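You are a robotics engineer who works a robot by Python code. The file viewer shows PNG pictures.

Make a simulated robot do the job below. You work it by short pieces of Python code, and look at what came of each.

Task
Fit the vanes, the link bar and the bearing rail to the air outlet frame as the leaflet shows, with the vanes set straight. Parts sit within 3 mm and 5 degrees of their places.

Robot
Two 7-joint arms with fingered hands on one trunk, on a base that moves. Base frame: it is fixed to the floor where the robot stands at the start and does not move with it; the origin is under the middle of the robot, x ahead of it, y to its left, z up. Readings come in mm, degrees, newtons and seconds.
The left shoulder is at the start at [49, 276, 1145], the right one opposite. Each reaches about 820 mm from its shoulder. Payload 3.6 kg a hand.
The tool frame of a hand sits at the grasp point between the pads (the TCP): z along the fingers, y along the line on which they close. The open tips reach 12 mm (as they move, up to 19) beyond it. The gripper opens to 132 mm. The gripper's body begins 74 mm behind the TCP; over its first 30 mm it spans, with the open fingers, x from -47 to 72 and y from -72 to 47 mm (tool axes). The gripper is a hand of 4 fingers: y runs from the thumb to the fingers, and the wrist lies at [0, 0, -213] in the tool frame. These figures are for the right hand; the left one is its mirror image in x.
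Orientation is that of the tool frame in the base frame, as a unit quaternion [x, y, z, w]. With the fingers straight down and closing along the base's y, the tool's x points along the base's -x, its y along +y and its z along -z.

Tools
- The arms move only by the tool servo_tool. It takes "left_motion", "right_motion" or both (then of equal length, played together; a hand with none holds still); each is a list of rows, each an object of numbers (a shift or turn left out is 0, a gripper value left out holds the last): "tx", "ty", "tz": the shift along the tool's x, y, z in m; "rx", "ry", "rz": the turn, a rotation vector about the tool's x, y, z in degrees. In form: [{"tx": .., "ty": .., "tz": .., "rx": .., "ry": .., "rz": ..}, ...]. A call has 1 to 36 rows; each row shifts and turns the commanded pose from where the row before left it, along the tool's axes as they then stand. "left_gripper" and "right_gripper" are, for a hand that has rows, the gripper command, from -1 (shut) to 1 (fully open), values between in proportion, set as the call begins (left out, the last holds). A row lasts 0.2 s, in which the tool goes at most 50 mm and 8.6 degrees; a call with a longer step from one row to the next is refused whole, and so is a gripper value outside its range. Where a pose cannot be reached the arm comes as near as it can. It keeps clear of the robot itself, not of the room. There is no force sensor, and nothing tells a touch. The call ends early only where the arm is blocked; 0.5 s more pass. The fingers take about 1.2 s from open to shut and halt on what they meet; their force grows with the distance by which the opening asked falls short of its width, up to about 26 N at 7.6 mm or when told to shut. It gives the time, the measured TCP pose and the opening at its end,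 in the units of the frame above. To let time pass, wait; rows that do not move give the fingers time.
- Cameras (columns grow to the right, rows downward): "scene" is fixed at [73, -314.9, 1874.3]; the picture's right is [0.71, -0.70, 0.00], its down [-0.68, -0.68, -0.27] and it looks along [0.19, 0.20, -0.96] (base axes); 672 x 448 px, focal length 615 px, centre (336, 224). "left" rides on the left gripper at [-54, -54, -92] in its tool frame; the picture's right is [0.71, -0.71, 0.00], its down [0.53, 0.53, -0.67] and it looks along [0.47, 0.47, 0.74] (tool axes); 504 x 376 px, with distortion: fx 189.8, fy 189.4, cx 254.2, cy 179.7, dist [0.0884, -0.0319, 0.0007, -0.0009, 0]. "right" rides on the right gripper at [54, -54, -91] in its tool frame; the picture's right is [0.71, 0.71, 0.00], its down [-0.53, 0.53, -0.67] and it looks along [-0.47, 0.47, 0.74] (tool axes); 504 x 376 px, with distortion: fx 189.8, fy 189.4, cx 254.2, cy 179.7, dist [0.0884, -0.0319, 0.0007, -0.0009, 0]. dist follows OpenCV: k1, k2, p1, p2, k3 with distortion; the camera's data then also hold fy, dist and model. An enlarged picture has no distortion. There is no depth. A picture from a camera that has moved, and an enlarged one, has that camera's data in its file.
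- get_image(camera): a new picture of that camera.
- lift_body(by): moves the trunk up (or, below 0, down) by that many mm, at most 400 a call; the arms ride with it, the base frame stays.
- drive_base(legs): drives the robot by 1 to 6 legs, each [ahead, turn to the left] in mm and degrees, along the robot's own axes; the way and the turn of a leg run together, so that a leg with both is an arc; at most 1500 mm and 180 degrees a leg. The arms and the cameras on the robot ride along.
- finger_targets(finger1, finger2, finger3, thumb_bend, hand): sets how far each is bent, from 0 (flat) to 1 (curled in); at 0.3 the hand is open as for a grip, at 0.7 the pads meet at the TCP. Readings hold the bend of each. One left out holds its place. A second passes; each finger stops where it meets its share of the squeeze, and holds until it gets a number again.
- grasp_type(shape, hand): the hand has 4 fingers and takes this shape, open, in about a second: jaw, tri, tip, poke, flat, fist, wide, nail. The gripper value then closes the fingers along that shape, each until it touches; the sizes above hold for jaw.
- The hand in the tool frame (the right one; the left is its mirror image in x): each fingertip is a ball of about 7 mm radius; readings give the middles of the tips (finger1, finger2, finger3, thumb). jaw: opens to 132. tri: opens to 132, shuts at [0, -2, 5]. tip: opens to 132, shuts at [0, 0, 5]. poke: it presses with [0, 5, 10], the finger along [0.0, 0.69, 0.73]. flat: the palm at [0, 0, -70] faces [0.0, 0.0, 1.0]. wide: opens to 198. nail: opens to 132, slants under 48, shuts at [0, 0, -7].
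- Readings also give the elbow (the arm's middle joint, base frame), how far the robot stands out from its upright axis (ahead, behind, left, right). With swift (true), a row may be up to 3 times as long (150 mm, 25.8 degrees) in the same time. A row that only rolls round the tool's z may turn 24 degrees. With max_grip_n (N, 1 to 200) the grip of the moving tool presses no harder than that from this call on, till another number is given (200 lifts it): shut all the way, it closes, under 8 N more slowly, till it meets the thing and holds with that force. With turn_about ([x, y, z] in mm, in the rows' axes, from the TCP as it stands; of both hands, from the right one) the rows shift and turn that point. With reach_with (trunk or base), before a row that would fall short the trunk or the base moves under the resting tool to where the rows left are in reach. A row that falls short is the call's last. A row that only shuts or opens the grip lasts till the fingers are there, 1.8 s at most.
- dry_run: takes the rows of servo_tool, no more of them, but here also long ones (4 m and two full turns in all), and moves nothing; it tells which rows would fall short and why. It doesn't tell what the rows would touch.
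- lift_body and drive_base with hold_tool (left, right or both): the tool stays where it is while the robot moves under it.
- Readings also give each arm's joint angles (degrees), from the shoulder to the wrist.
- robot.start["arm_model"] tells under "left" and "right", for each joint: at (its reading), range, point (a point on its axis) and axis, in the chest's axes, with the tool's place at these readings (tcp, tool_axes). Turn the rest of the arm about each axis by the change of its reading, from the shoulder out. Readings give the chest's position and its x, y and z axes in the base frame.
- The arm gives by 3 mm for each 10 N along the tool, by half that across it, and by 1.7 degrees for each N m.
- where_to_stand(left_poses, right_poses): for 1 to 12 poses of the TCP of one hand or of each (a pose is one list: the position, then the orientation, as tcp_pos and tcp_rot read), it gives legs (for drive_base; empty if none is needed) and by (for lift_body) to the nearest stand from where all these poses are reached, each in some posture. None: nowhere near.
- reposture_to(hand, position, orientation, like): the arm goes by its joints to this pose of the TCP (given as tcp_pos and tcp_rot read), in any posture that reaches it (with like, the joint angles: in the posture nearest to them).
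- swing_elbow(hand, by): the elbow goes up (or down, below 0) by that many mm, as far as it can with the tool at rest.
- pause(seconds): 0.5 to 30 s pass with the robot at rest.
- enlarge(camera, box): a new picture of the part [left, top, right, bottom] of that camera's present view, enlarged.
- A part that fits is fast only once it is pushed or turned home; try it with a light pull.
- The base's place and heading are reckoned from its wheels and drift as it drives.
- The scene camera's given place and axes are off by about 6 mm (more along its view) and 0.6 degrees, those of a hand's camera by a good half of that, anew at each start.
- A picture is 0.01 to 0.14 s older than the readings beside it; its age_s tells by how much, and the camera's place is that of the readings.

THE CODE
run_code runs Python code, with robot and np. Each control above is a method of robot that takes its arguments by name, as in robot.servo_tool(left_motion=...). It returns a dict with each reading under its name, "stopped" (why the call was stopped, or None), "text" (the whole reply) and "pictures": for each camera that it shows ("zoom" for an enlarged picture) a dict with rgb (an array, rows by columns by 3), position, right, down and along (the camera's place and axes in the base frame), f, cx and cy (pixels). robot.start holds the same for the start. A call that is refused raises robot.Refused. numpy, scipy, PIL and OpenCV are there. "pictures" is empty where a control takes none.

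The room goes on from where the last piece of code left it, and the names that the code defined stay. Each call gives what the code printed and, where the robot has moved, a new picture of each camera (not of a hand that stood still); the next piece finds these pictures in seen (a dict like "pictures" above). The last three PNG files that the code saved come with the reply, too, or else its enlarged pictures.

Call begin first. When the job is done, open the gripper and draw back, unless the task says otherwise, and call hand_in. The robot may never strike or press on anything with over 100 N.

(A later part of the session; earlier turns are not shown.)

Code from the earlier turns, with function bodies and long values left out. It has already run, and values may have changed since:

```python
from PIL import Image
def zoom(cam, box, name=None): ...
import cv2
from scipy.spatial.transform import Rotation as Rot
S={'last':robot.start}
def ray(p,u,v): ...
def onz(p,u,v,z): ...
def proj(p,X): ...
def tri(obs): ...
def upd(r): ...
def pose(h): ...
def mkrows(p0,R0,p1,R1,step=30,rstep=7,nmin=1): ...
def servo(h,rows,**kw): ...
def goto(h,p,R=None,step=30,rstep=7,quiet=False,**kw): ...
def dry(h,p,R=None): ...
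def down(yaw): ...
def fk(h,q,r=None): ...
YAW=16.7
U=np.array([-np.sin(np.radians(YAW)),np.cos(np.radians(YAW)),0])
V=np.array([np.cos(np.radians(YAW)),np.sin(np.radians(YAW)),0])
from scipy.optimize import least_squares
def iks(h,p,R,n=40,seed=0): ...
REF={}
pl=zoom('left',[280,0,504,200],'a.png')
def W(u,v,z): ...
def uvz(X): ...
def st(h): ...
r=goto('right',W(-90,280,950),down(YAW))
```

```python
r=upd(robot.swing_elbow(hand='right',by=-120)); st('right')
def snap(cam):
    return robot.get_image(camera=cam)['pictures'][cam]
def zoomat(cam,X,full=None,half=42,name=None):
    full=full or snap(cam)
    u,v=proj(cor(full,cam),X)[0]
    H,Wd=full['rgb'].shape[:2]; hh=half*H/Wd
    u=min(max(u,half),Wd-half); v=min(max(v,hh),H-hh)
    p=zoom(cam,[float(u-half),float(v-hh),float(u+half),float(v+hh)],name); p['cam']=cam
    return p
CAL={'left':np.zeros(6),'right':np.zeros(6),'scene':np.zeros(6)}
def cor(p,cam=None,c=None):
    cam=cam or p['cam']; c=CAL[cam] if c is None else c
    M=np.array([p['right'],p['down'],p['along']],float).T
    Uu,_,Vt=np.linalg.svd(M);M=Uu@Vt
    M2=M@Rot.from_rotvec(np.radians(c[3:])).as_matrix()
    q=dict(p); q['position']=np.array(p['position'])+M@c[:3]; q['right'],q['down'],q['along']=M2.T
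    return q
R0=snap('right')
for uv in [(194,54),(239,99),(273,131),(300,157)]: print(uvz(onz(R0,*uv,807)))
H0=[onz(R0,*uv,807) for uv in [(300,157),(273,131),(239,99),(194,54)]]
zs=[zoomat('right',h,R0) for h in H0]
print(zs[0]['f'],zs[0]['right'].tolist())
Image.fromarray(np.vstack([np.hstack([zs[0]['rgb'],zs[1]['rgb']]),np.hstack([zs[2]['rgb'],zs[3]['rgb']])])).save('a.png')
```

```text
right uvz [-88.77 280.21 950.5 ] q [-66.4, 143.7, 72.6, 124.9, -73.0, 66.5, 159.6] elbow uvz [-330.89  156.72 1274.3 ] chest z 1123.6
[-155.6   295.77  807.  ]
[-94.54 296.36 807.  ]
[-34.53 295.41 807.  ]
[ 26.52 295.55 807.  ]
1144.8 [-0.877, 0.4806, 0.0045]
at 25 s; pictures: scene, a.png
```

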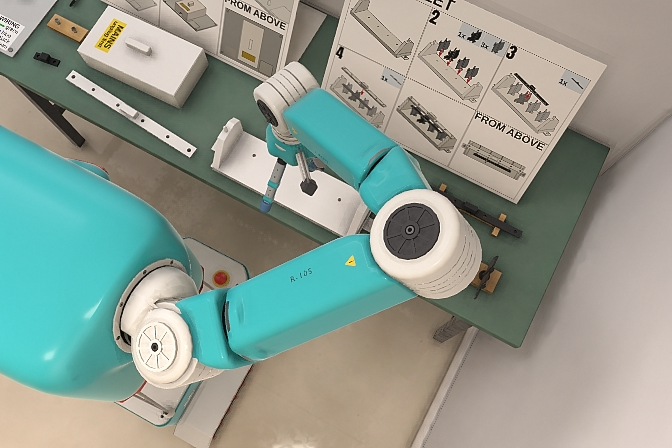

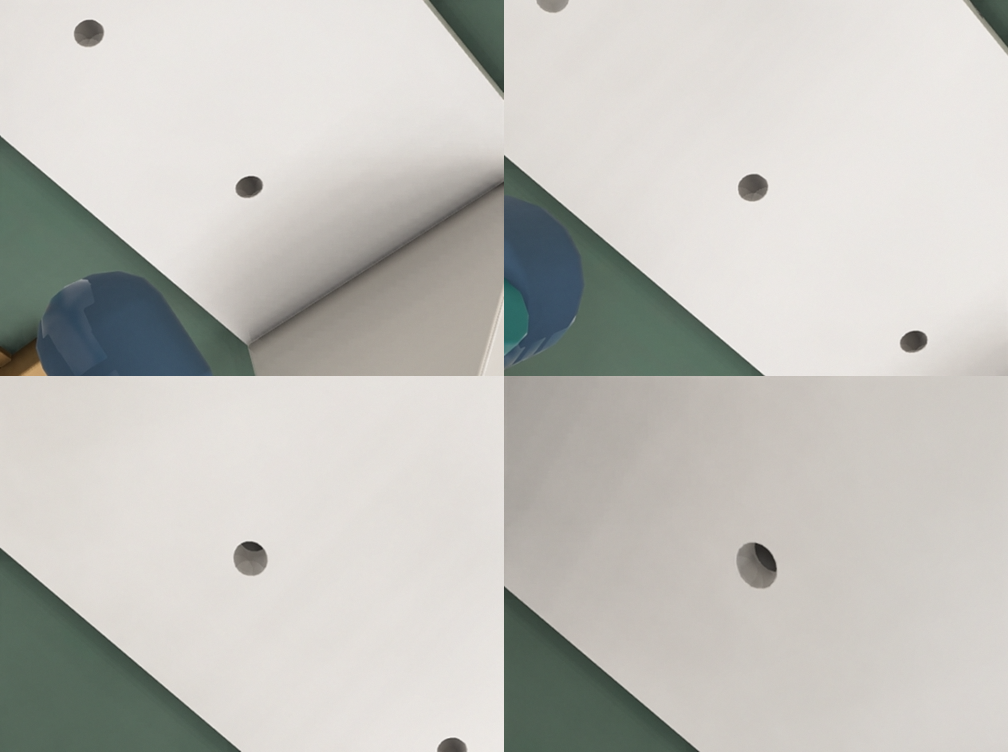

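```python
for tgt in [W(-90,280,950),W(26,295,850),W(-440,295,860)]:
    print('target',uvz(tgt))
    for q,e in sorted(iks('right',tgt,down(YAW),40),key=lambda t:t[1][2]):
        if q[5]>0: print(q.round(0),uvz(e).round(0))
```

```text
target [-90. 280. 950.]
[ 52.  57. -33. 132. -92. 113. 169.] [-346.  204. 1050.]
[ 73.  71. -61. 133. -85.  91. 169.] [-367.  197. 1157.]
[ 74.  71. -62. 133. -85.  90. 169.] [-367.  197. 1160.]
target [ 26. 295. 850.]
[ 129.   25. -140.  119.  -60.   22.  170.] [ -88.  249. 1325.]
target [-440.  295.  860.]
[ 64.  11.  89.  98. 118. 109.   1.] [-164.  267.  991.]
[ 64.  11.  90.  98. 117. 109.   0.] [-163.  268.  994.]
[ 74.  12. 101.  98. 108.  98.  -4.] [-152.  289. 1041.]
[ 74.  12. 101.  98. 108.  98.  -4.] [-152.  289. 1042.]
[ 76.  12. 102.  98. 107.  97.  -5.] [-152.  291. 1048.]
[ 76.  13. 103.  98. 106.  96.  -5.] [-151.  292. 1051.]
[ 91.  18. 119.  98.  93.  79.  -8.] [-157.  304. 1131.]
[ 19. 101. -38.  97. -80.  68.  96.] [-442.   25. 1178.]
[  90.  104. -118.   98.  -75.   58.   94.] [-429.   46. 1220.]
[105.  30. 136.  97.  75.  58.  -5.] [-191.  290. 1221.]
[  98.  103. -128.   97.  -74.   57.   94.] [-427.   49. 1225.]
[106.  31. 137.  97.  74.  57.  -5.] [-194.  288. 1225.]
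[ 112.  101. -144.   97.  -71.   54.   92.] [-422.   57. 1236.]
[109.  34. 140.  97.  70.  52.  -3.] [-205.  281. 1241.]
[-52. 130.  10.  92. -48.  44.  82.] [-388.   85. 1265.]
at 25 s; pictures: none, as the robot has not moved
```

```python
r=goto('right',W(-230,270,1100),down(YAW+90)); st('right')
r=upd(robot.swing_elbow(hand='right',by=-120)); st('right')
```

```text
right at [ 324.3 -141.2 1102.2] err [-0.4   1.51  2.2 ] rot err [ 0.14  0.18 -0.12] w 27.1
right uvz [-228.44  270.05 1102.2 ] q [-42.4, 119.7, 67.5, 114.3, -58.3, 95.2, 42.2] elbow uvz [-401.6    40.92 1270.2 ] chest z 1123.1
right uvz [-227.47  270.65 1101.4 ] q [-51.0, 119.2, 77.0, 114.1, -59.6, 96.8, 42.9] elbow uvz [-404.83   40.89 1267.8 ] chest z 1123.4
at 29 s; pictures: scene, right
```

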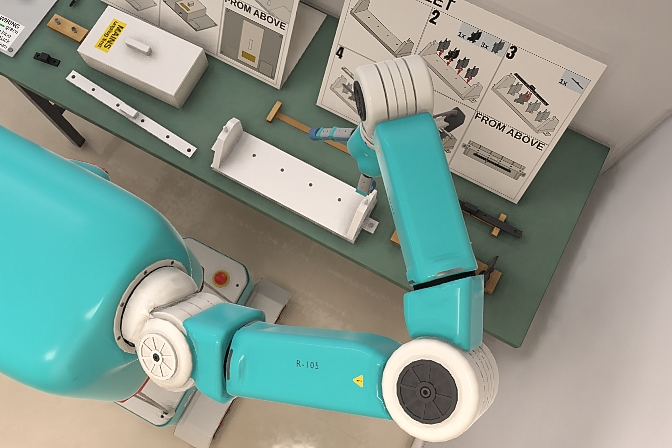

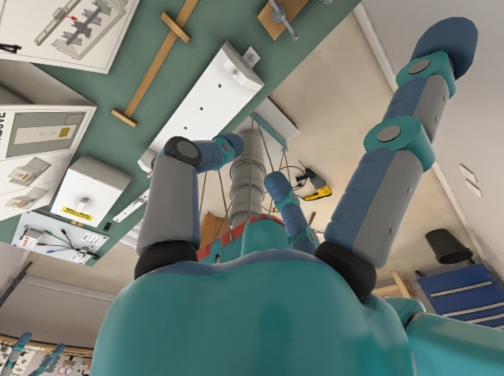

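```python
tgt=W(-200,280,1080);Rt=down(YAW+180)
sol=[(q,e) for q,e in sorted(iks('right',tgt,Rt,40),key=lambda t:t[0][0]) if q[5]>0]
for q,e in sol: print(q.round(0),uvz(e).round(0))
q0=np.array(S['last']['right_joint angles'])
cand=min(sol,key=lambda t:abs(t[0][0]-75)+abs(t[0][2]+60))[0]; print('cand',cand)
for s in np.linspace(0,1,9):
    t,Rq,pts=fk('right',q0+(cand-q0)*s); print(round(s,2),uvz(t).round(0),uvz(pts[3]).round(0),uvz(pts[5]).round(0))
```

```text
[-40. 125.  61. 116. -58.  88. -45.] [-386.   58. 1290.]
[ -5. 142.  15. 118. -41.  70. -60.] [-321.   29. 1371.]
[ 61.  85. -24. 123. -68. 112. -30.] [-413.  125. 1174.]
[ 61.  85. -25. 123. -68. 112. -30.] [-413.  125. 1174.]
[ 64.  87. -30. 123. -67. 110. -31.] [-414.  118. 1187.]
[ 73.  92. -41. 124. -66. 104. -34.] [-415.  104. 1212.]
[ 91.  96. -64. 124. -64.  98. -37.] [-412.   89. 1242.]
[102.  97. -76. 125. -63.  95. -38.] [-409.   83. 1255.]
[ 128.  -18.  107.  125.   65.   95. -170.] [  77.  204. 1254.]
[ 128.  -18.  107.  125.   65.   95. -170.] [  77.  204. 1254.]
[ 128.  -18.  107.  125.   65.   95. -170.] [  77.  204. 1254.]
[ 129.  -18.  108.  125.   65.   95. -170.] [  77.  203. 1256.]
[ 141.  -13.  122.  124.   60.   83. -163.] [  69.  175. 1312.]
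[ 157.    2.  142.  123.   46.   65. -149.] [  21.  126. 1396.]
cand [ 91.03  95.96 -63.62 124.41 -63.9   97.53 -36.8 ]
0.0 [-228.  269. 1104.] [-403.   44. 1268.] [-229.  269. 1317.]
0.12 [-250.  264. 1106.] [-410.   25. 1267.] [-246.  258. 1319.]
0.25 [-264.  260. 1103.] [-417.   13. 1258.] [-262.  251. 1316.]
0.38 [-271.  260. 1097.] [-424.    9. 1244.] [-274.  248. 1309.]
0.5 [-267.  263. 1088.] [-429.   15. 1231.] [-278.  251. 1301.]
0.62 [-255.  268. 1081.] [-431.   29. 1221.] [-272.  259. 1293.]
0.75 [-237.  274. 1076.] [-429.   49. 1218.] [-255.  269. 1289.]
0.88 [-217.  278. 1076.] [-422.   71. 1225.] [-229.  277. 1289.]
1.0 [-200.  280. 1080.] [-412.   89. 1242.] [-200.  280. 1293.]
at 29 s; pictures: none, as the robot has not moved
```

```python
r=upd(robot.reposture_to(hand='right',position=tgt.tolist(),orientation=Rt.as_quat().tolist(),like=[73,92,-41,124,-66,104,-34])); st('right')
r=goto('right',W(-40,280,960),down(YAW+180)); st('right')
```

```text
right uvz [-199.86  279.56 1080.5 ] q [73.3, 91.9, -41.3, 123.5, -65.1, 104.2, -33.9] elbow uvz [-415.01  101.63 1212.6 ] chest z 1122.9
right at [281.2  41.5 960.3] err [ 1.52 -0.65  0.3 ] rot err [-0.   -0.   -0.49] w 27.1
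right uvz [-41.06 281.27 960.3 ] q [74.0, 59.0, -56.2, 130.2, -85.3, 97.9, -1.9] elbow uvz [-323.05  238.11 1130.1 ] chest z 1122.9
at 36 s; pictures: scene, right
```

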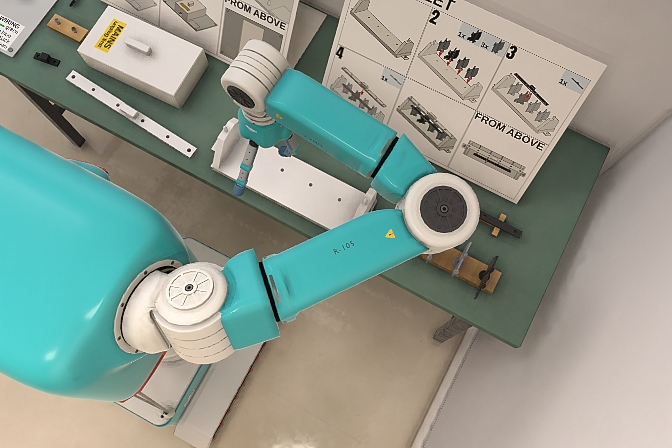

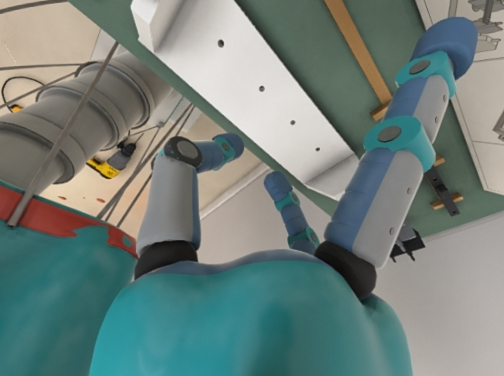

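```python
def findhole(p,X,cam=None,rad=3.3,tol=4.0):
    pc=cor(p,cam); uv=proj(pc,X)[0]
    dep=(np.array(X)-pc['position'])@pc['along']; rp=rad*p['f']/dep
    g=cv2.GaussianBlur(p['rgb'].astype(np.float32).mean(2),(0,0),0.7)
    R=int(rp*(1.6+tol/rad))+4
    x0,y0=int(uv[0])-R,int(uv[1])-R
    if x0<0 or y0<0 or x0+2*R>=g.shape[1] or y0+2*R>=g.shape[0]: return None
    sub=g[y0:y0+2*R,x0:x0+2*R]
    bg=cv2.morphologyEx(sub,cv2.MORPH_CLOSE,cv2.getStructuringElement(cv2.MORPH_ELLIPSE,(int(rp*3.2)|1,)*2))
    m=((sub/bg)<0.85).astype(np.uint8)
    n,lab,stt,cen=cv2.connectedComponentsWithStats(m)
    best=None
    for i in range(1,n):
        a=stt[i,4]
        if a<0.25*np.pi*rp*rp or a>2.2*np.pi*rp*rp: continue
        if stt[i,0]==0 or stt[i,1]==0 or stt[i,0]+stt[i,2]==2*R or stt[i,1]+stt[i,3]==2*R: continue
        c=max(cv2.findContours((lab==i).astype(np.uint8),cv2.RETR_EXTERNAL,cv2.CHAIN_APPROX_NONE)[0],key=len)
        if len(c)<8: continue
        (cx,cy),(a1,a2),_=cv2.fitEllipse(c)
        if abs(np.pi*(a1+1)*(a2+1)/4/a-1)>0.12: continue
        d=np.hypot(cx+x0-uv[0],cy+y0-uv[1])
        if best is None or d<best[0]: best=(d,cx+x0+0.5,cy+y0+0.5,max(a1,a2)*dep/p['f'])
    return None if best is None else best[1:]
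OBS=[]
def collect(cam,tag,pts=None):
    full=snap(cam);out=[]
    for i,h in enumerate(H0):
        u,v=proj(cor(full,cam),h)[0]
        if not(20<u<484 and 15<v<361): continue
        z=zoomat(cam,h,full); f=findhole(z,h)
        if f is not None:
            OBS.append((cam,tag,i,{k:v for k,v in z.items() if k!='rgb'},f[0],f[1])); out.append((i,uvz(onz(cor(z),f[0],f[1],H0[i][2]))[:2].round(1).tolist(),round(f[2],1)))
    print(tag,out)
collect('right','A')
for tag,(u,v,z,y) in dict(B=(-100,295,930,180),C=(-90,270,960,135),D=(-70,250,940,90),E=(-80,260,960,45),F=(-60,300,1000,180),G=(-60,300,950,225),H=(-70,330,950,270),I=(-30,295,920,180)).items():
    goto('right',W(u,v,z),down(YAW+y),quiet=True); 
    if S['last'].get('stopped'): break
    collect('right',tag)
st('right')
```

```text
A []
B []
C []
D [(1, [-37.2, 290.1], np.float64(7.3)), (2, [-96.9, 290.0], np.float64(8.0))]
E [(1, [-34.8, 292.5], np.float64(6.8)), (2, [-94.8, 292.5], np.float64(7.5))]
F []
G [(3, [-163.9, 294.0], np.float64(6.6))]
H []
I []
right uvz [-28.91 296.81 917.2 ] q [69.3, 54.7, -58.6, 127.0, -93.5, 97.0, -3.7] elbow uvz [-311.94  247.71 1099.7 ] chest z 1121.9
at 53 s; pictures: scene, right, 107_zoom.png, 108_zoom.png, 109_zoom.png
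```

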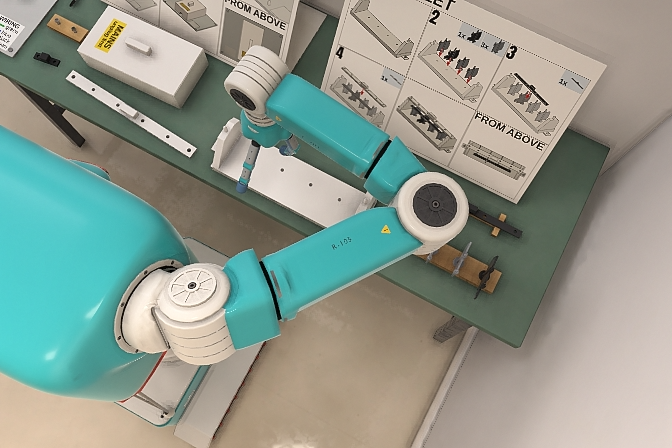

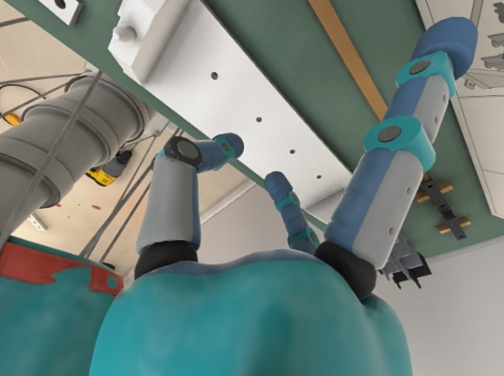

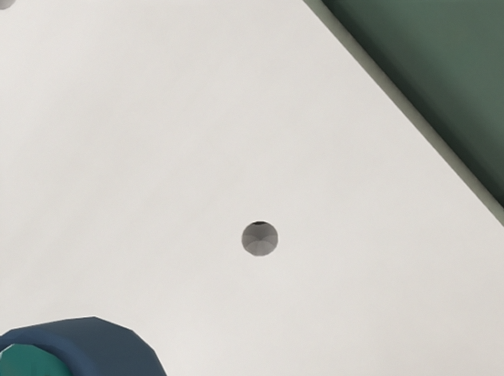

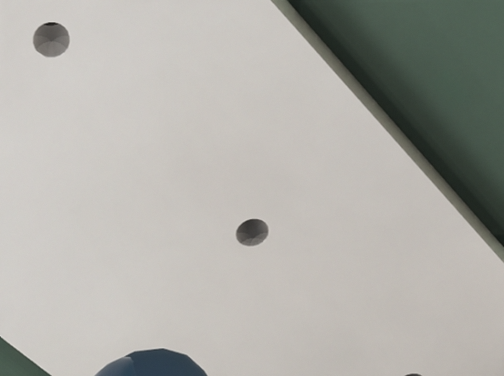

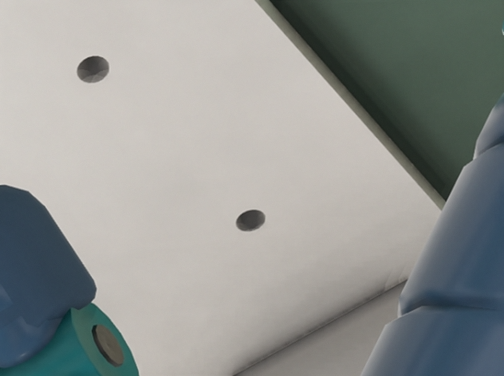

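```python
OBS=[]
def collect(cam,tag,tol=14):
    full=snap(cam);out=[]
    for i,h in enumerate(H0):
        u,v=proj(cor(full,cam),h)[0]
        if not(20<u<484 and 15<v<361): continue
        z=zoomat(cam,h,full); f=findhole(z,h,tol=tol)
        if f is not None:
            OBS.append((cam,tag,i,z,f[0],f[1])); out.append((i,uvz(onz(cor(z),f[0],f[1],H0[i][2]))[:2].round(1).tolist(),round(float(f[2]),1)))
    print(tag,out)
collect('right','I')
for tag,(u,v,z,y) in dict(B=(-100,295,935,180),C=(-90,270,960,135),D=(-70,250,940,90),E=(-80,260,960,45),F=(-60,300,1000,180),G=(-60,300,950,225),H=(-70,330,950,270),A=(-40,280,960,180)).items():
    goto('right',W(u,v,z),down(YAW+y)); 
    if S['last'].get('stopped'): break
    collect('right',tag)
def bundle(cam,obs,fixpts=None):
    def f(x):
        res=[]
        for c,tag,i,p,u,v in obs:
            X=fixpts[i] if fixpts is not None else x[6+3*i:9+3*i]
            pc=cor(p,cam,x[:6]);o,d=ray(pc,u,v);e=(X-o)-d*((X-o)@d);res+=list(e/0.4)
        return np.r_[res,x[:3]/4,x[3:6]/0.4]
    x0=np.r_[np.zeros(6),np.ravel(H0)] if fixpts is None else np.zeros(6)
    s=least_squares(f,x0,loss='soft_l1')
    res=f(s.x)[:-6].reshape(-1,3)*0.4
    sd=np.sqrt(np.diag(np.linalg.inv(s.jac.T@s.jac)))
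    return s.x,res,sd
x,res,sd=bundle('right',OBS)
print(x[:6],sd[:6]);print(uvz(x[6:].reshape(-1,3)),sd[6:9])
for o,e in zip(OBS,res): print(o[1],o[2],uvz(e))
Image.fromarray(OBS[-1][3]['rgb']).save('a.png')
```

```text
I [(0, [17.6, 289.4], 7.4), (1, [-42.7, 289.4], 6.5), (2, [-102.9, 289.4], 6.7), (3, [-163.2, 289.4], 6.9)]
right at [309.5 -11.4 937.7] err [-1.79 -0.39  2.7 ] rot err [ 0.16 -0.32 -0.15] w 27.1
B [(1, [-43.2, 290.7], 7.7), (2, [-103.2, 290.7], 6.6), (3, [-163.2, 290.7], 6.7)]
right at [284.5  -8.  958.5] err [ 0.03  0.62 -1.5 ] rot err [0.   0.47 0.17] w 27.1
C [(0, [18.7, 288.3], 8.1), (1, [-41.1, 288.4], 7.5), (2, [-101.1, 288.4], 7.2), (3, [-161.0, 288.5], 7.7)]
right at [260.4   3.2 939.6] err [ 0.83 -1.59 -0.4 ] rot err [-0.16 -0.02 -0.44] w 27.1
D [(0, [23.1, 289.3], 7.4), (1, [-36.7, 289.4], 7.3), (2, [-96.4, 289.4], 8.0)]
right at [271.2  -2.8 960.9] err [-0.82 -0.89  0.9 ] rot err [-0.04 -0.16  0.15] w 27.1
E [(0, [27.2, 291.9], 6.7), (1, [-33.6, 292.3], 6.9), (2, [-93.8, 292.1], 7.5)]
right at [ 304.    30.9 1001.8] err [-0.59  2.16  1.8 ] rot err [-0.15  0.21  0.32] w 27.1
F [(0, [16.0, 288.8], 8.1), (1, [-43.8, 288.8], 7.1), (2, [-103.7, 288.7], 6.7), (3, [-163.6, 288.8], 6.7)]
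right at [306.5  28.2 947.9] err [ 1.91 -0.54 -2.1 ] rot err [ 0.22 -0.14 -0.26] w 27.1
G [(1, [-44.6, 294.1], 7.0), (2, [-104.6, 294.2], 6.5), (3, [-164.4, 294.5], 6.5)]
right at [336.   28.  949.6] err [-0.2   0.22 -0.4 ] rot err [-0.16 -0.02  0.29] w 27.1
H [(1, [-41.6, 296.6], 7.8), (2, [-101.4, 296.6], 7.2), (3, [-161.1, 296.6], 7.2)]
right at [278.6  42.5 961.2] err [-1.08  0.35  1.2 ] rot err [-0.02  0.11 -0.49] w 27.1
A [(0, [16.8, 288.6], 7.9), (1, [-43.4, 288.6], 7.0), (2, [-103.6, 288.6], 6.8), (3, [-163.9, 288.7], 7.0)]
[-1.69 -0.11 -0.73  1.13  0.58 -0.77] [0.93 2.7  3.1  0.2  0.22 0.15]
[[  21.11  290.99  805.05]
 [ -39.14  292.42  805.98]
 [ -98.93  293.52  805.72]
 [-160.4   294.2   802.62]] [0.35 0.32 4.18]
I 0 [-0.07  0.08 -0.02]
I 1 [-0.14 -0.03  0.06]
I 2 [-0.12 -0.14  0.11]
I 3 [ 0.2   0.01 -0.19]
B 1 [ 0.12 -0.03  0.01]
B 2 [ 0.36 -0.13 -0.06]
B 3 [ 0.07 -0.02 -0.03]
C 0 [ 0.49 -0.39  0.31]
C 1 [ 0.7  -0.29  0.21]
C 2 [ 1.02 -0.26  0.01]
C 3 [ 0.5  -0.07 -0.13]
D 0 [ 0.1  -0.73  0.11]
D 1 [-0.2  -0.39 -0.05]
D 2 [-0.31 -0.26 -0.02]
E 0 [-0.33  0.19 -0.21]
E 1 [-0.27  0.17 -0.1 ]
E 2 [-0.37  0.21 -0.06]
F 0 [ 0.16  0.13 -0.02]
F 1 [-0.21  0.14 -0.  ]
F 2 [-0.3   0.21  0.06]
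F 3 [-0.64  0.3   0.29]
G 1 [ 0.51 -0.65 -0.1 ]
G 2 [ 0.27 -0.69 -0.11]
G 3 [ 0.01 -1.26  0.02]
H 1 [0.06 0.42 0.02]
H 2 [0.07 0.61 0.02]
H 3 [-0.14  0.08  0.09]
A 0 [-0.23  0.36 -0.07]
A 1 [-0.29  0.44 -0.01]
A 2 [-0.17  0.43  0.01]
A 3 [ 0.03  0.32 -0.07]
at 71 s; pictures: scene, right, a.png
```

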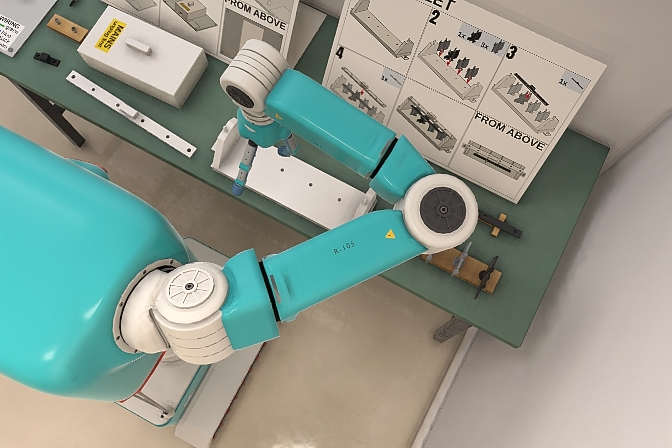

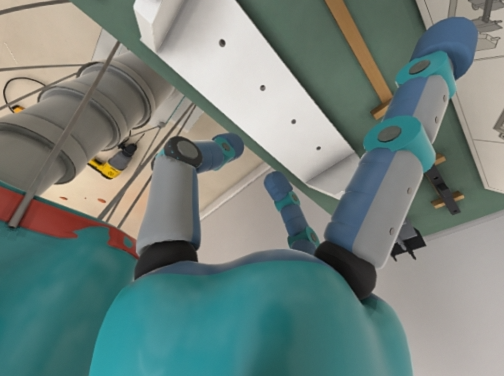

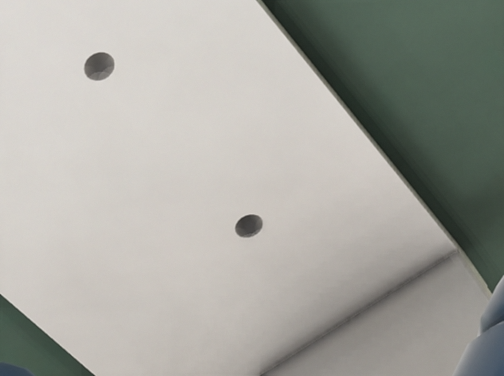

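```python
def holes_from(y):
    c=np.array(y[:3]);a=np.radians(y[3]);d=np.array([-np.sin(a),np.cos(a),0])
    return np.array([c+d*y[4]*(1.5-i) for i in range(4)])
def bundle2(obs,cams=('right',),sp=0.7,sr=0.15,pitch=None):
    tags=sorted(set((o[0],o[1]) for o in obs));nc=len(cams)
    def f(x):
        Hs=holes_from(x[:5]);res=[]
        for c,tag,i,p,u,v in obs:
            k=tags.index((c,tag));dv=x[5+6*nc+6*k:11+6*nc+6*k];cc=x[5+6*cams.index(c):11+6*cams.index(c)]
            pc=cor(p,c,cc+dv);res+=list((proj(pc,Hs[i])[0]-[u,v])/0.7)
        pr=np.r_[(x[5:5+6*nc].reshape(-1,6)/[4,4,4,.6,.6,.6]).ravel(),(x[5+6*nc:].reshape(-1,6)/[sp,sp,sp,sr,sr,sr]).ravel()]
        return np.r_[res,pr,0 if pitch is None else (x[4]-pitch)/0.01]
    x0=np.r_[W(-69,292,806),YAW,60,np.zeros(6*nc+6*len(tags))]
    s=least_squares(f,x0)
    sd=np.sqrt(np.diag(np.linalg.inv(s.jac.T@s.jac)))
    print('centre',uvz(s.x[:3]),'yaw,pitch',s.x[3:5],'sd',sd[:5],'rms px',np.sqrt(np.mean(f(s.x)[:2*len(obs)]**2))*0.7)
    for j,c in enumerate(cams): print(c,s.x[5+6*j:11+6*j],'sd',sd[5+6*j:11+6*j])
    for k,t in enumerate(tags): print(t,s.x[5+6*nc+6*k:11+6*nc+6*k])
    return s.x
x=bundle2(OBS); x=bundle2(OBS,pitch=60)
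for o in OBS[:4]: print(o[3]['f'],o[3]['cx'],o[3]['cy'],o[4:])
```

```text
centre [-69.37 292.84 807.67] yaw,pitch [17.12 59.74] sd [0.39 0.37 4.46 0.43 0.48] rms px 0.23318663164196307
right [-0.55 -2.72 -2.59  0.22  0.11 -0.35] sd [0.84 2.75 3.04 0.18 0.3  0.35]
('right', 'A') [ 0.5  -0.42  0.29  0.06  0.08  0.05]
('right', 'B') [-0.27  0.2   0.1  -0.05 -0.04 -0.02]
('right', 'C') [-0.52  0.09  0.19 -0.03 -0.07 -0.02]
('right', 'D') [ 0.28  0.22 -0.44 -0.03  0.03 -0.03]
('right', 'E') [-0.13 -0.42  0.62  0.14 -0.03  0.03]
('right', 'F') [ 0.2  -0.01 -0.87  0.07  0.07  0.02]
('right', 'G') [-0.34 -0.07 -0.56 -0.02 -0.1   0.01]
('right', 'H') [-0.12  0.34 -0.24 -0.06  0.01 -0.09]
('right', 'I') [ 0.38 -0.01  0.82 -0.05  0.06  0.04]
centre [-69.41 292.88 806.62] yaw,pitch [17.12 60.  ] sd [0.38 0.37 4.03 0.43 0.01] rms px 0.23458575393661865
right [-0.54 -2.98 -2.83  0.22  0.12 -0.35] sd [0.84 2.71 3.01 0.17 0.3  0.35]
('right', 'A') [ 0.42 -0.42  0.24  0.06  0.06  0.04]
('right', 'B') [-0.22  0.2   0.21 -0.05 -0.03 -0.02]
('right', 'C') [-0.48  0.12  0.19 -0.04 -0.07 -0.02]
('right', 'D') [ 0.32  0.23 -0.39 -0.04  0.04 -0.03]
('right', 'E') [-0.12 -0.45  0.56  0.15 -0.03  0.03]
('right', 'F') [ 0.18  0.05 -1.02  0.06  0.07  0.02]
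('right', 'G') [-0.34 -0.08 -0.54 -0.01 -0.1   0.01]
('right', 'H') [-0.1   0.4  -0.16 -0.08  0.01 -0.09]
('right', 'I') [ 0.31 -0.13  0.84 -0.03  0.05  0.03]
1172.5 513.4 890.4 (274.6042022705078, 262.61268615722656)
1147.2 230.7 600.5 (259.86116790771484, 238.5882568359375)
1147.9 22.3 401.7 (252.25597381591797, 232.36175537109375)
1140.1 -135.3 237.5 (250.54479217529297, 220.58155059814453)
at 71 s; pictures: none, as the robot has not moved
```

```python
CAL['right']=x[5:11].copy(); H0=holes_from(x[:5])
Rb=down(YAW+180)
def tilt(R,ax,deg): ax=np.array(ax,float); return R*Rot.from_rotvec(ax/np.linalg.norm(ax)*np.radians(deg))
views=dict(J=(W(-90,280,980),tilt(Rb,[1,0,0],35)),K=(W(-60,290,980),tilt(Rb,[1,0,0],-25)),L=(W(-70,260,980),tilt(Rb,[0,1,0],25)),M=(W(-70,330,980),tilt(Rb,[0,1,0],-20)))
for t,(p,R) in views.items():
    print(t,'z axis uvz',uvz(R.apply([0,0,1])),'wrist',uvz(p-213*R.apply([0,0,1])))
    dry('right',p,R)
```

```text
J z axis uvz [ 0.57 -0.   -0.82] wrist [-212.17  280.   1154.48]
every row is in reach
right fingertips at the last pose, as now bent (base frame): [[388.0, 16.0, 988.0], [298.0, -18.0, 965.0], [204.0, -39.0, 988.0], [289.0, 12.0, 987.0]]
K z axis uvz [-0.42  0.   -0.91] wrist [  30.02  290.   1173.04]
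every row is in reach
right fingertips at the last pose, as now bent (base frame): [[386.0, 58.0, 989.0], [301.0, 7.0, 983.0], [202.0, 2.0, 989.0], [291.0, 41.0, 967.0]]
L z axis uvz [ 0.    0.42 -0.91] wrist [ -70.    169.98 1173.04]
right hand would fall short: row 2, 3 (row 2: joint 4, 6 at its end (1 is at the shoulder); short by 4.0 mm and 2.0 degrees; the last pose is in reach with the trunk moved by -100.0 mm; with reach_with the robot looks for a place from which the rows are in reach)
right fingertips at the last pose, as now bent (base frame): [[348.0, 31.0, 1030.0], [277.0, -10.0, 975.0], [182.0, -19.0, 948.0], [266.0, 27.0, 975.0]]
M z axis uvz [ 0.   -0.34 -0.94] wrist [ -70.    402.85 1180.15]
every row is in reach
right fingertips at the last pose, as now bent (base frame): [[426.0, 55.0, 957.0], [340.0, 9.0, 975.0], [253.0, 2.0, 1022.0], [329.0, 46.0, 975.0]]
at 71 s; pictures: scene
```

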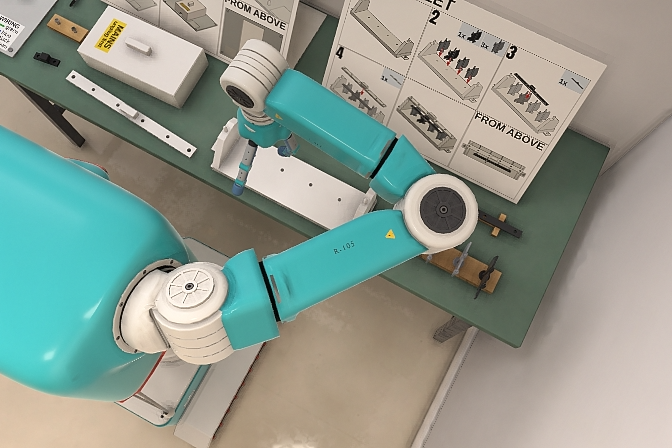

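```python
views=dict(J=(W(-70,280,980),tilt(Rb,[1,0,0],35)),J2=(W(-50,290,950),tilt(Rb,[1,0,0],45)),K=(W(-20,290,980),tilt(Rb,[1,0,0],-25)),M=(W(-40,330,980),tilt(Rb,[0,1,0],-20)))
for t,(p,R) in views.items():
    goto('right',p,R); st('right')
    if S['last'].get('stopped'): break
    collect('right',t)
x=bundle2(OBS); x=bundle2(OBS,pitch=60)
Image.fromarray(OBS[-1][3]['rgb']).save('a.png')
```

```text
right at [287.6  12.4 979.4] err [-0.71 -1.01 -0.6 ] rot err [ 0.34 -0.04  0.4 ] w 27.1
right uvz [-70.77 279.03 979.4 ] q [42.5, 82.5, -31.5, 131.2, -68.1, 66.4, -34.5] elbow uvz [-423.1   108.08 1122.4 ] chest z 1123.9
J [(0, [25.9, 292.2], 7.4), (1, [-34.4, 292.5], 7.1), (2, [-94.7, 292.9], 7.1)]
right at [293.8  33.9 949.9] err [ 1.66 -1.54 -0.1 ] rot err [ 0.04 -0.   -0.15] w 27.1
right uvz [-51.96 291.15 949.9 ] q [34.5, 78.0, -31.9, 128.4, -68.7, 57.8, -41.5] elbow uvz [-424.17  104.   1083.9 ] chest z 1123.9
J2 [(0, [27.6, 292.2], 7.1), (1, [-33.3, 292.5], 6.9), (2, [-94.2, 292.7], 7.3)]
right at [284.8  67.1 980.5] err [1.28 2.92 0.5 ] rot err [-0.53 -0.3  -0.16] w 27.1
right uvz [-17.57 292.07 980.5 ] q [98.9, 42.9, -80.6, 117.5, -77.7, 106.2, 5.6] elbow uvz [-211.19  285.98 1215.5 ] chest z 1124.0
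K [(1, [-44.2, 291.8], 7.0), (2, [-104.3, 292.3], 6.8), (3, [-164.4, 292.7], 6.9)]
right at [325.5  56.  980.4] err [-2.08 -0.52  0.4 ] rot err [ 0.8   0.15 -0.14] w 27.1
right uvz [-39.9  327.86 980.4 ] q [88.9, 57.0, -74.5, 103.0, -63.3, 95.6, -23.6] elbow uvz [-293.49  256.17 1186.1 ] chest z 1122.0
M [(0, [20.7, 289.2], 8.0), (1, [-39.2, 289.6], 6.8), (2, [-99.1, 290.1], 6.8), (3, [-158.7, 290.5], 7.0)]
centre [-69.49 292.61 816.44] yaw,pitch [16.85 59.37] sd [0.36 0.34 1.21 0.25 0.39] rms px 0.20559396827255674
right [-0.16  2.23 -7.62  0.14 -0.07 -0.16] sd [0.62 0.84 1.16 0.13 0.18 0.22]
('right', 'A') [ 0.62 -0.39  0.29  0.06  0.08  0.06]
('right', 'B') [-0.44  0.31 -0.02 -0.06 -0.06 -0.03]
('right', 'C') [-0.58  0.2   0.12 -0.04 -0.09 -0.02]
('right', 'D') [ 0.26  0.24 -0.57 -0.03  0.01 -0.03]
('right', 'E') [-0.11 -0.45  0.66  0.15 -0.03  0.03]
('right', 'F') [ 0.23 -0.06 -0.69  0.07  0.07  0.02]
('right', 'G') [-0.45 -0.03 -0.48 -0.02 -0.12  0.01]
('right', 'H') [-0.43  0.25 -0.36 -0.03 -0.05 -0.12]
('right', 'I') [ 0.57  0.2   0.79 -0.08  0.08  0.04]
('right', 'J') [ 0.12 -0.13 -0.05  0.03  0.03  0.02]
('right', 'J2') [ 0.21 -0.14  0.73 -0.02  0.02 -0.03]
('right', 'K') [ 0.05 -0.21 -0.31  0.05  0.01  0.03]
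('right', 'M') [-0.06  0.29 -0.35 -0.06  0.04  0.01]
centre [-69.66 292.7  815.11] yaw,pitch [16.82 60.  ] sd [0.36 0.33 0.89 0.25 0.01] rms px 0.20946335491276422
right [-0.14  2.44 -9.12  0.14 -0.06 -0.12] sd [0.62 0.84 0.71 0.13 0.18 0.22]
('right', 'A') [ 0.47 -0.4   0.26  0.06  0.06  0.04]
('right', 'B') [-0.26  0.32  0.32 -0.08 -0.04 -0.03]
('right', 'C') [-0.42  0.25  0.19 -0.06 -0.07 -0.01]
('right', 'D') [ 0.41  0.25 -0.44 -0.04  0.04 -0.01]
('right', 'E') [-0.04 -0.54  0.52  0.17 -0.02  0.04]
('right', 'F') [ 0.2   0.09 -0.98  0.06  0.07  0.02]
('right', 'G') [-0.42 -0.02 -0.38 -0.02 -0.12  0.01]
('right', 'H') [-0.39  0.42 -0.11 -0.08 -0.04 -0.11]
('right', 'I') [ 0.47 -0.09  0.92 -0.03  0.06  0.03]
('right', 'J') [ 0.03 -0.06 -0.17  0.03  0.01  0.01]
('right', 'J2') [ 0.17 -0.25  0.77 -0.    0.01 -0.05]
('right', 'K') [-0.11 -0.19 -0.49  0.04 -0.01  0.03]
('right', 'M') [-0.12  0.3  -0.68 -0.04  0.04  0.01]
at 77 s; pictures: scene, right, a.png
```

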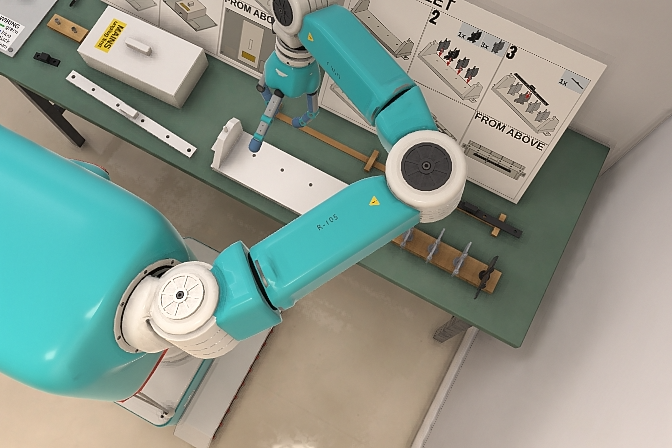

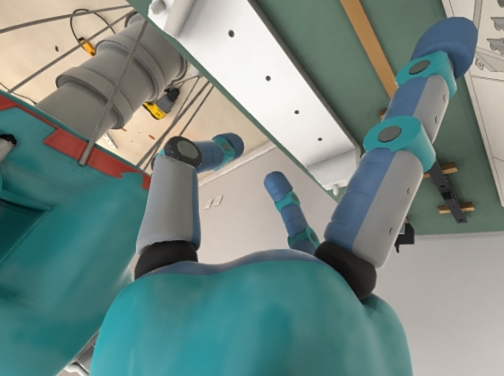

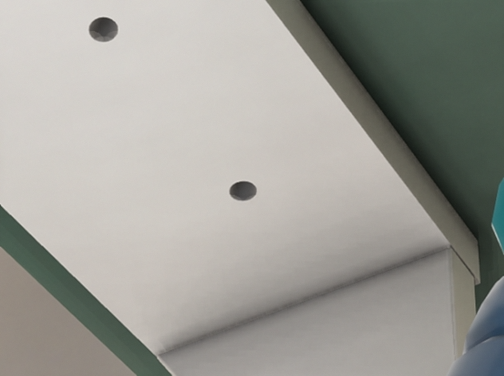

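```python
CAL['right']=x[5:11].copy(); H0=holes_from(x[:5]); print(uvz(H0))
goto('right',W(-120,295,980),Rb)
goto('right',W(-255,292,935),down(YAW+225)); st('right')
VA={}
def vshots(tag,cam,pts,half=42):
    full=snap(cam); VA[tag+'full']=full; full['cam']=cam
    for k,X in pts.items(): VA[tag+str(k)]=zoomat(cam,X,full,half)
def save(p,name,scale=2):
    im=Image.fromarray(p['rgb'] if isinstance(p,dict) else p); im.resize((int(im.width*scale),int(im.height*scale)),Image.LANCZOS).save(name)
rk=REF['rack']
for uv in [(121,124),(249,190),(380,256),(511,324)]: print(uvz(onz(rk,*uv,815)))
vshots('a','right',{1:W(-300,290,845)},half=50)
save(VA['a1'],'a.png')
```

```text
[[  20.34  292.51  815.11]
 [ -39.66  292.63  815.11]
 [ -99.66  292.76  815.11]
 [-159.66  292.88  815.11]]
right at [317.9 -31.  981. ] err [ 0.86 -0.83  1.  ] rot err [-0.32 -0.16  0.21] w 27.1
right at [ 350.3 -159.3  935.3] err [-2.66  1.04  0.3 ] rot err [-0.1  -0.06  0.31] w 27.1
right uvz [-253.24  289.75  935.3 ] q [71.2, 100.0, -73.1, 126.6, -81.7, 76.7, -91.3] elbow uvz [-425.01   66.06 1212.  ] chest z 1123.8
[-301.17  286.41  815.  ]
[-350.92  286.45  815.  ]
[-400.99  286.99  815.  ]
[-450.76  286.88  815.  ]
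at 80 s; pictures: scene, right, a.png
```

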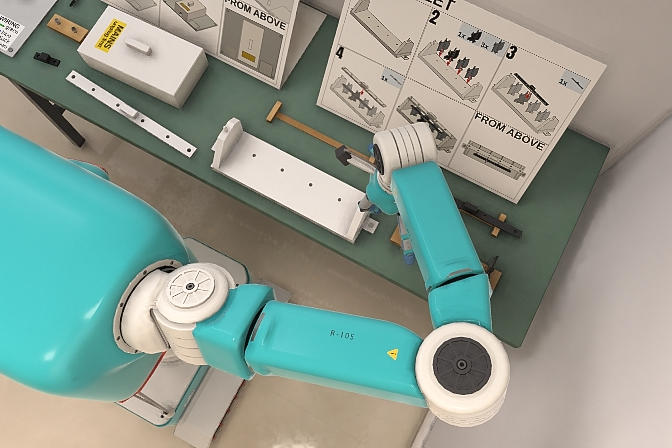

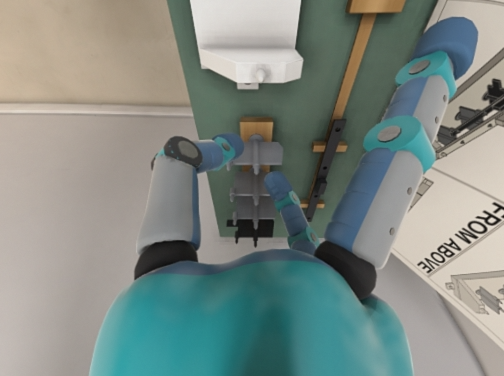

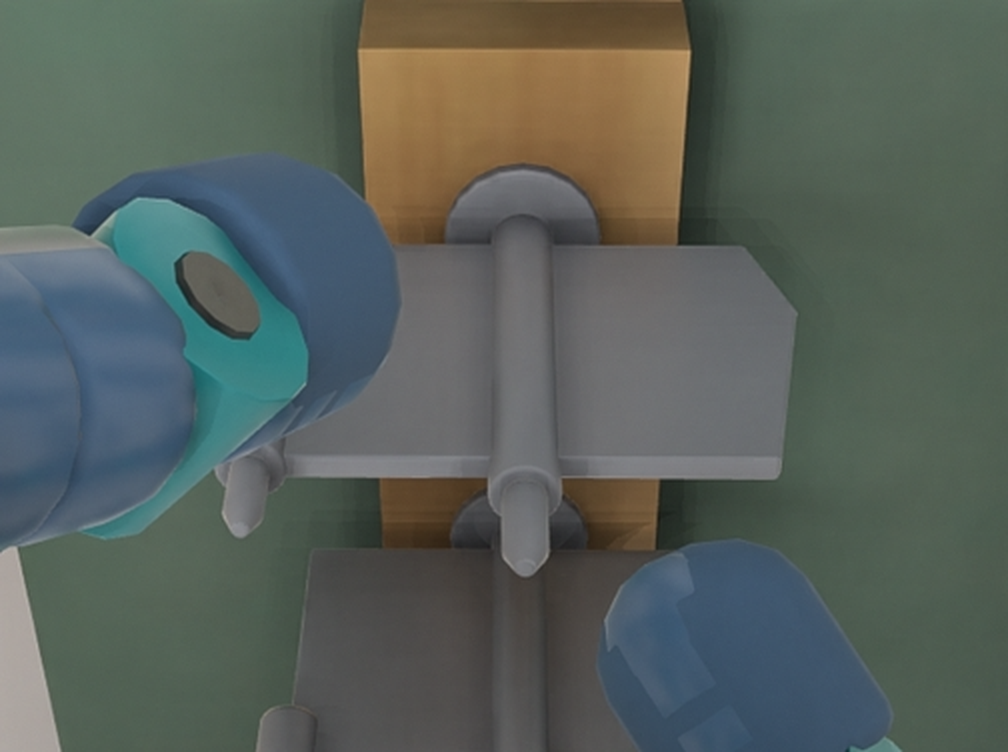

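```python
goto('right',W(-300,300,935),down(YAW+180)); st('right')
vshots('b','right',{1:W(-303,290,845),2:W(-353,290,845),3:W(-403,290,845),4:W(-453,290,845)},half=50)
save(VA['b1'],'a.png')
goto('right',W(-320,265,935),down(YAW+290)); st('right')
vshots('c','right',{1:W(-303,290,845),2:W(-353,290,845),3:W(-403,290,845),4:W(-453,290,845)},half=50)
save(VA['c1'],'b.png'); save(VA['c4'],'c.png')
```

```text
right at [ 376.2 -201.1  934.5] err [ 2.65  0.04 -0.5 ] rot err [-0.37  0.18 -0.37] w 27.1
right uvz [-300.72  302.54  934.5 ] q [68.3, 102.7, -72.9, 119.3, -80.3, 76.0, -56.3] elbow uvz [-431.31   52.26 1215.4 ] chest z 1123.8
right at [ 345.  -230.4  933.5] err [-0.78 -0.05 -1.5 ] rot err [0.26 0.26 0.07] w 27.1
right uvz [-319.82  264.24  933.5 ] q [61.3, 111.3, -69.4, 124.1, -78.2, 71.9, -171.0] elbow uvz [-432.97    9.06 1232.  ] chest z 1123.8
at 86 s; pictures: scene, right, a.png, b.png, c.png
```

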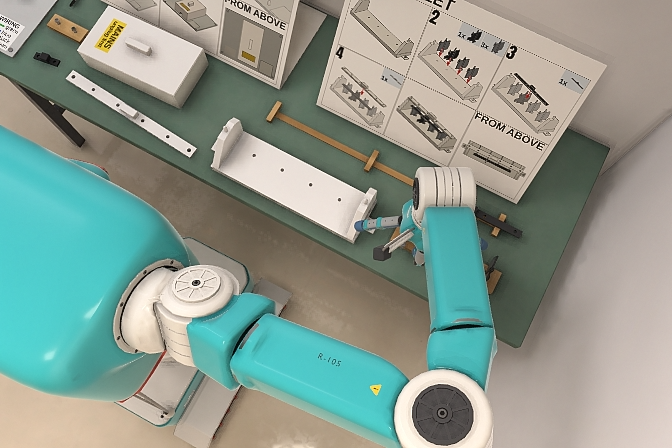

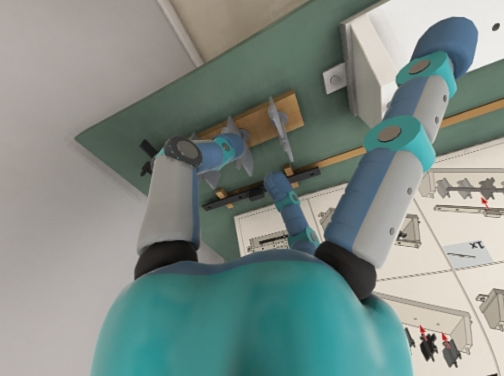

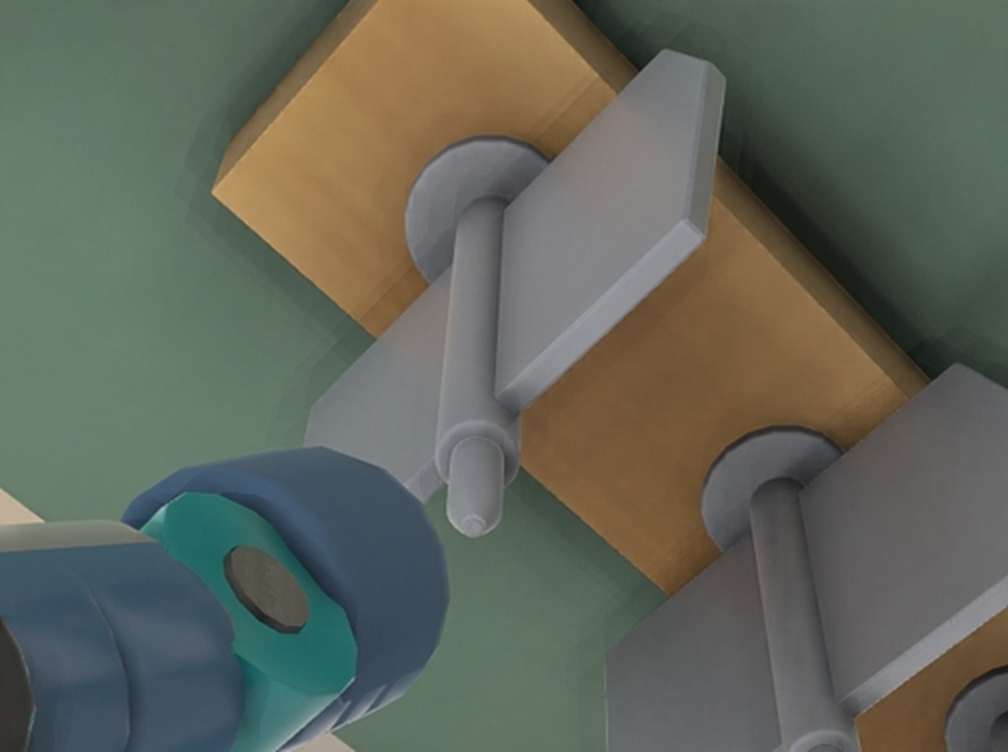

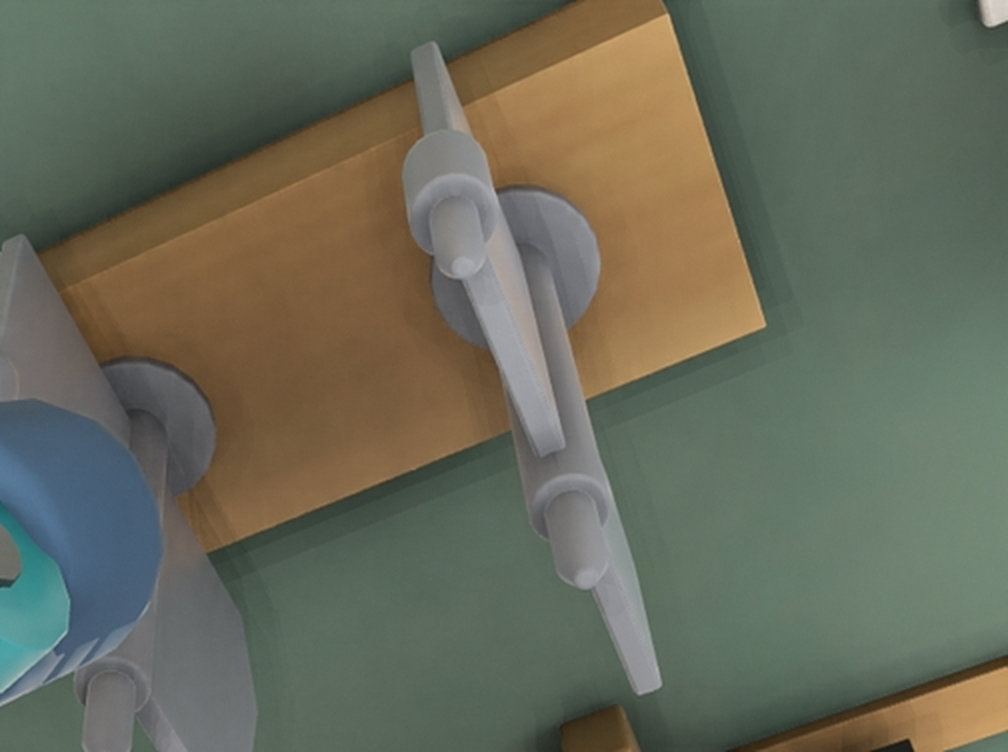

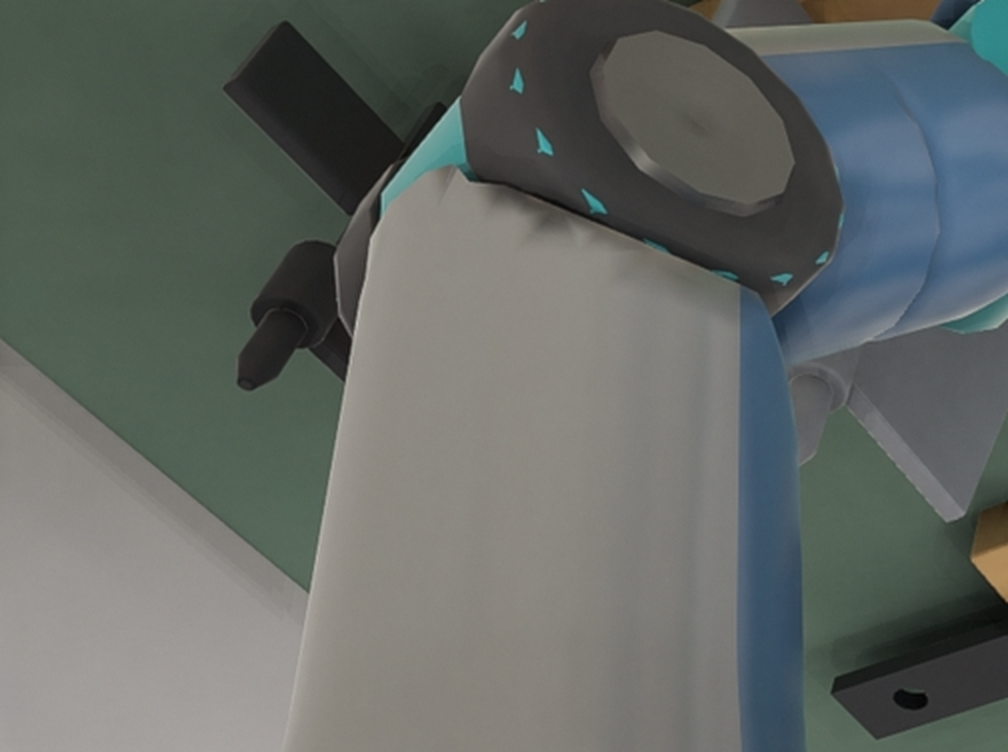

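```python
def T3(*obs,s=2):
    X,e=tri([(cor(p),u/s,v/s) for p,u,v in obs]); return uvz(X),e
a,b,c=VA['a1'],VA['b1'],VA['c1']
print('axis tip',T3((a,526,568),(b,474,525),(c,586,577)))
print('shoulder',T3((a,526,496),(b,479,459),(c,570,509)))
print('collar',T3((a,523,228),(b,485,214),(c,516,270)))
print('crank tip',T3((a,241,531),(c,462,266)))
print('crank sh',T3((a,250,465),(c,451,214)))
print('rear top',T3((a,780,458),(b,686,220),(c,661,686)))
print('chamf hi',T3((a,797,313),(b,708,64)))
print('chamf lo',T3((a,745,247),(b,664,49)))
print('rack corner',T3((a,360,48),(b,212,192),(c,668,14)), T3((a,690,48),(c,765,325)))
print('rack bottom corner',T3((a,366,2),(b,222,150)))
def onu(p,x,y,u0,s=2):
    o,d=ray(cor(p),x/s,y/s); return uvz(o+d*(u0-o@U)/(d@U))
```

```text
axis tip (array([-299.27,  292.21,  882.58]), [0.84, 0.63, 1.02])
shoulder (array([-299.3 ,  292.24,  870.62]), [0.88, 0.65, 0.99])
collar (array([-298.47,  292.34,  816.17]), [0.91, 1.02, 1.74])
crank tip (array([-299.93,  262.9 ,  875.49]), [0.73, 0.73])
crank sh (array([-299.94,  262.85,  864.19]), [0.93, 0.93])
rear top (array([-297.95,  319.75,  865.59]), [0.98, 0.69, 1.03])
chamf hi (array([-297.23,  324.51,  836.87]), [0.61, 0.61])
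chamf lo (array([-297.07,  319.63,  822.01]), [0.6, 0.6])
rack corner (array([-274.39,  272.5 ,  815.99]), [0.93, 0.72, 1.14]) (array([-274.75,  312.77,  813.96]), [0.84, 0.84])
rack bottom corner (array([-273.3 ,  272.28,  804.38]), [0.63, 0.63])
at 86 s; pictures: none, as the robot has not moved
```

```python
def totool(p,h='right'):
    p0,R=pose(h);q=dict(cor(p,p.get('cam',h)))
    q['position']=R.inv().apply(q['position']-p0)
    for k in('right','down','along'): q[k]=R.inv().apply(q[k])
    return q
def onx(q,u,v,x0):
    o,d=ray(q,u,v);return o+d*(x0-o[0])/d[0]
F=totool(VA['cfull'])
print('cam in tool',F['position'])
print('thumb knuckle disc',onx(F,183,150,9),'tip disc',onx(F,225,147,7),'tip end',onx(F,236,143,0),'base',onx(F,170,255,0),'outer',onx(F,152,163,0))
print('finger2 tip',onx(F,275,180,0),onx(F,303,238,0))
goto('right',W(-300,292,960),Rb)
pz=zoom('right',[140,110,340,260]);save(pz,'a.png')
print(S['last']['right_fingertips'])
```

```text
cam in tool [ 56.28 -55.64 -99.03]
thumb knuckle disc [  9.   -46.42 -37.48] tip disc [  7.   -28.32 -12.4 ] tip end [  0.   -16.93  13.46] base [  0.   -34.42 -71.04] outer [  0.   -51.9  -42.43]
finger2 tip [ 0.   22.54  7.16] [  0.    45.3  -31.26]
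right at [ 366.5 -203.1  961.1] err [0.61 0.34 1.1 ] rot err [ 0.26 -0.19 -0.15] w 27.1
[[96.3, -0.2, -9.0], [0.4, 20.4, 5.1], [-96.7, -0.5, -10.1], [0.4, -20.4, 4.8]]
at 89 s; pictures: scene, right, a.png
```

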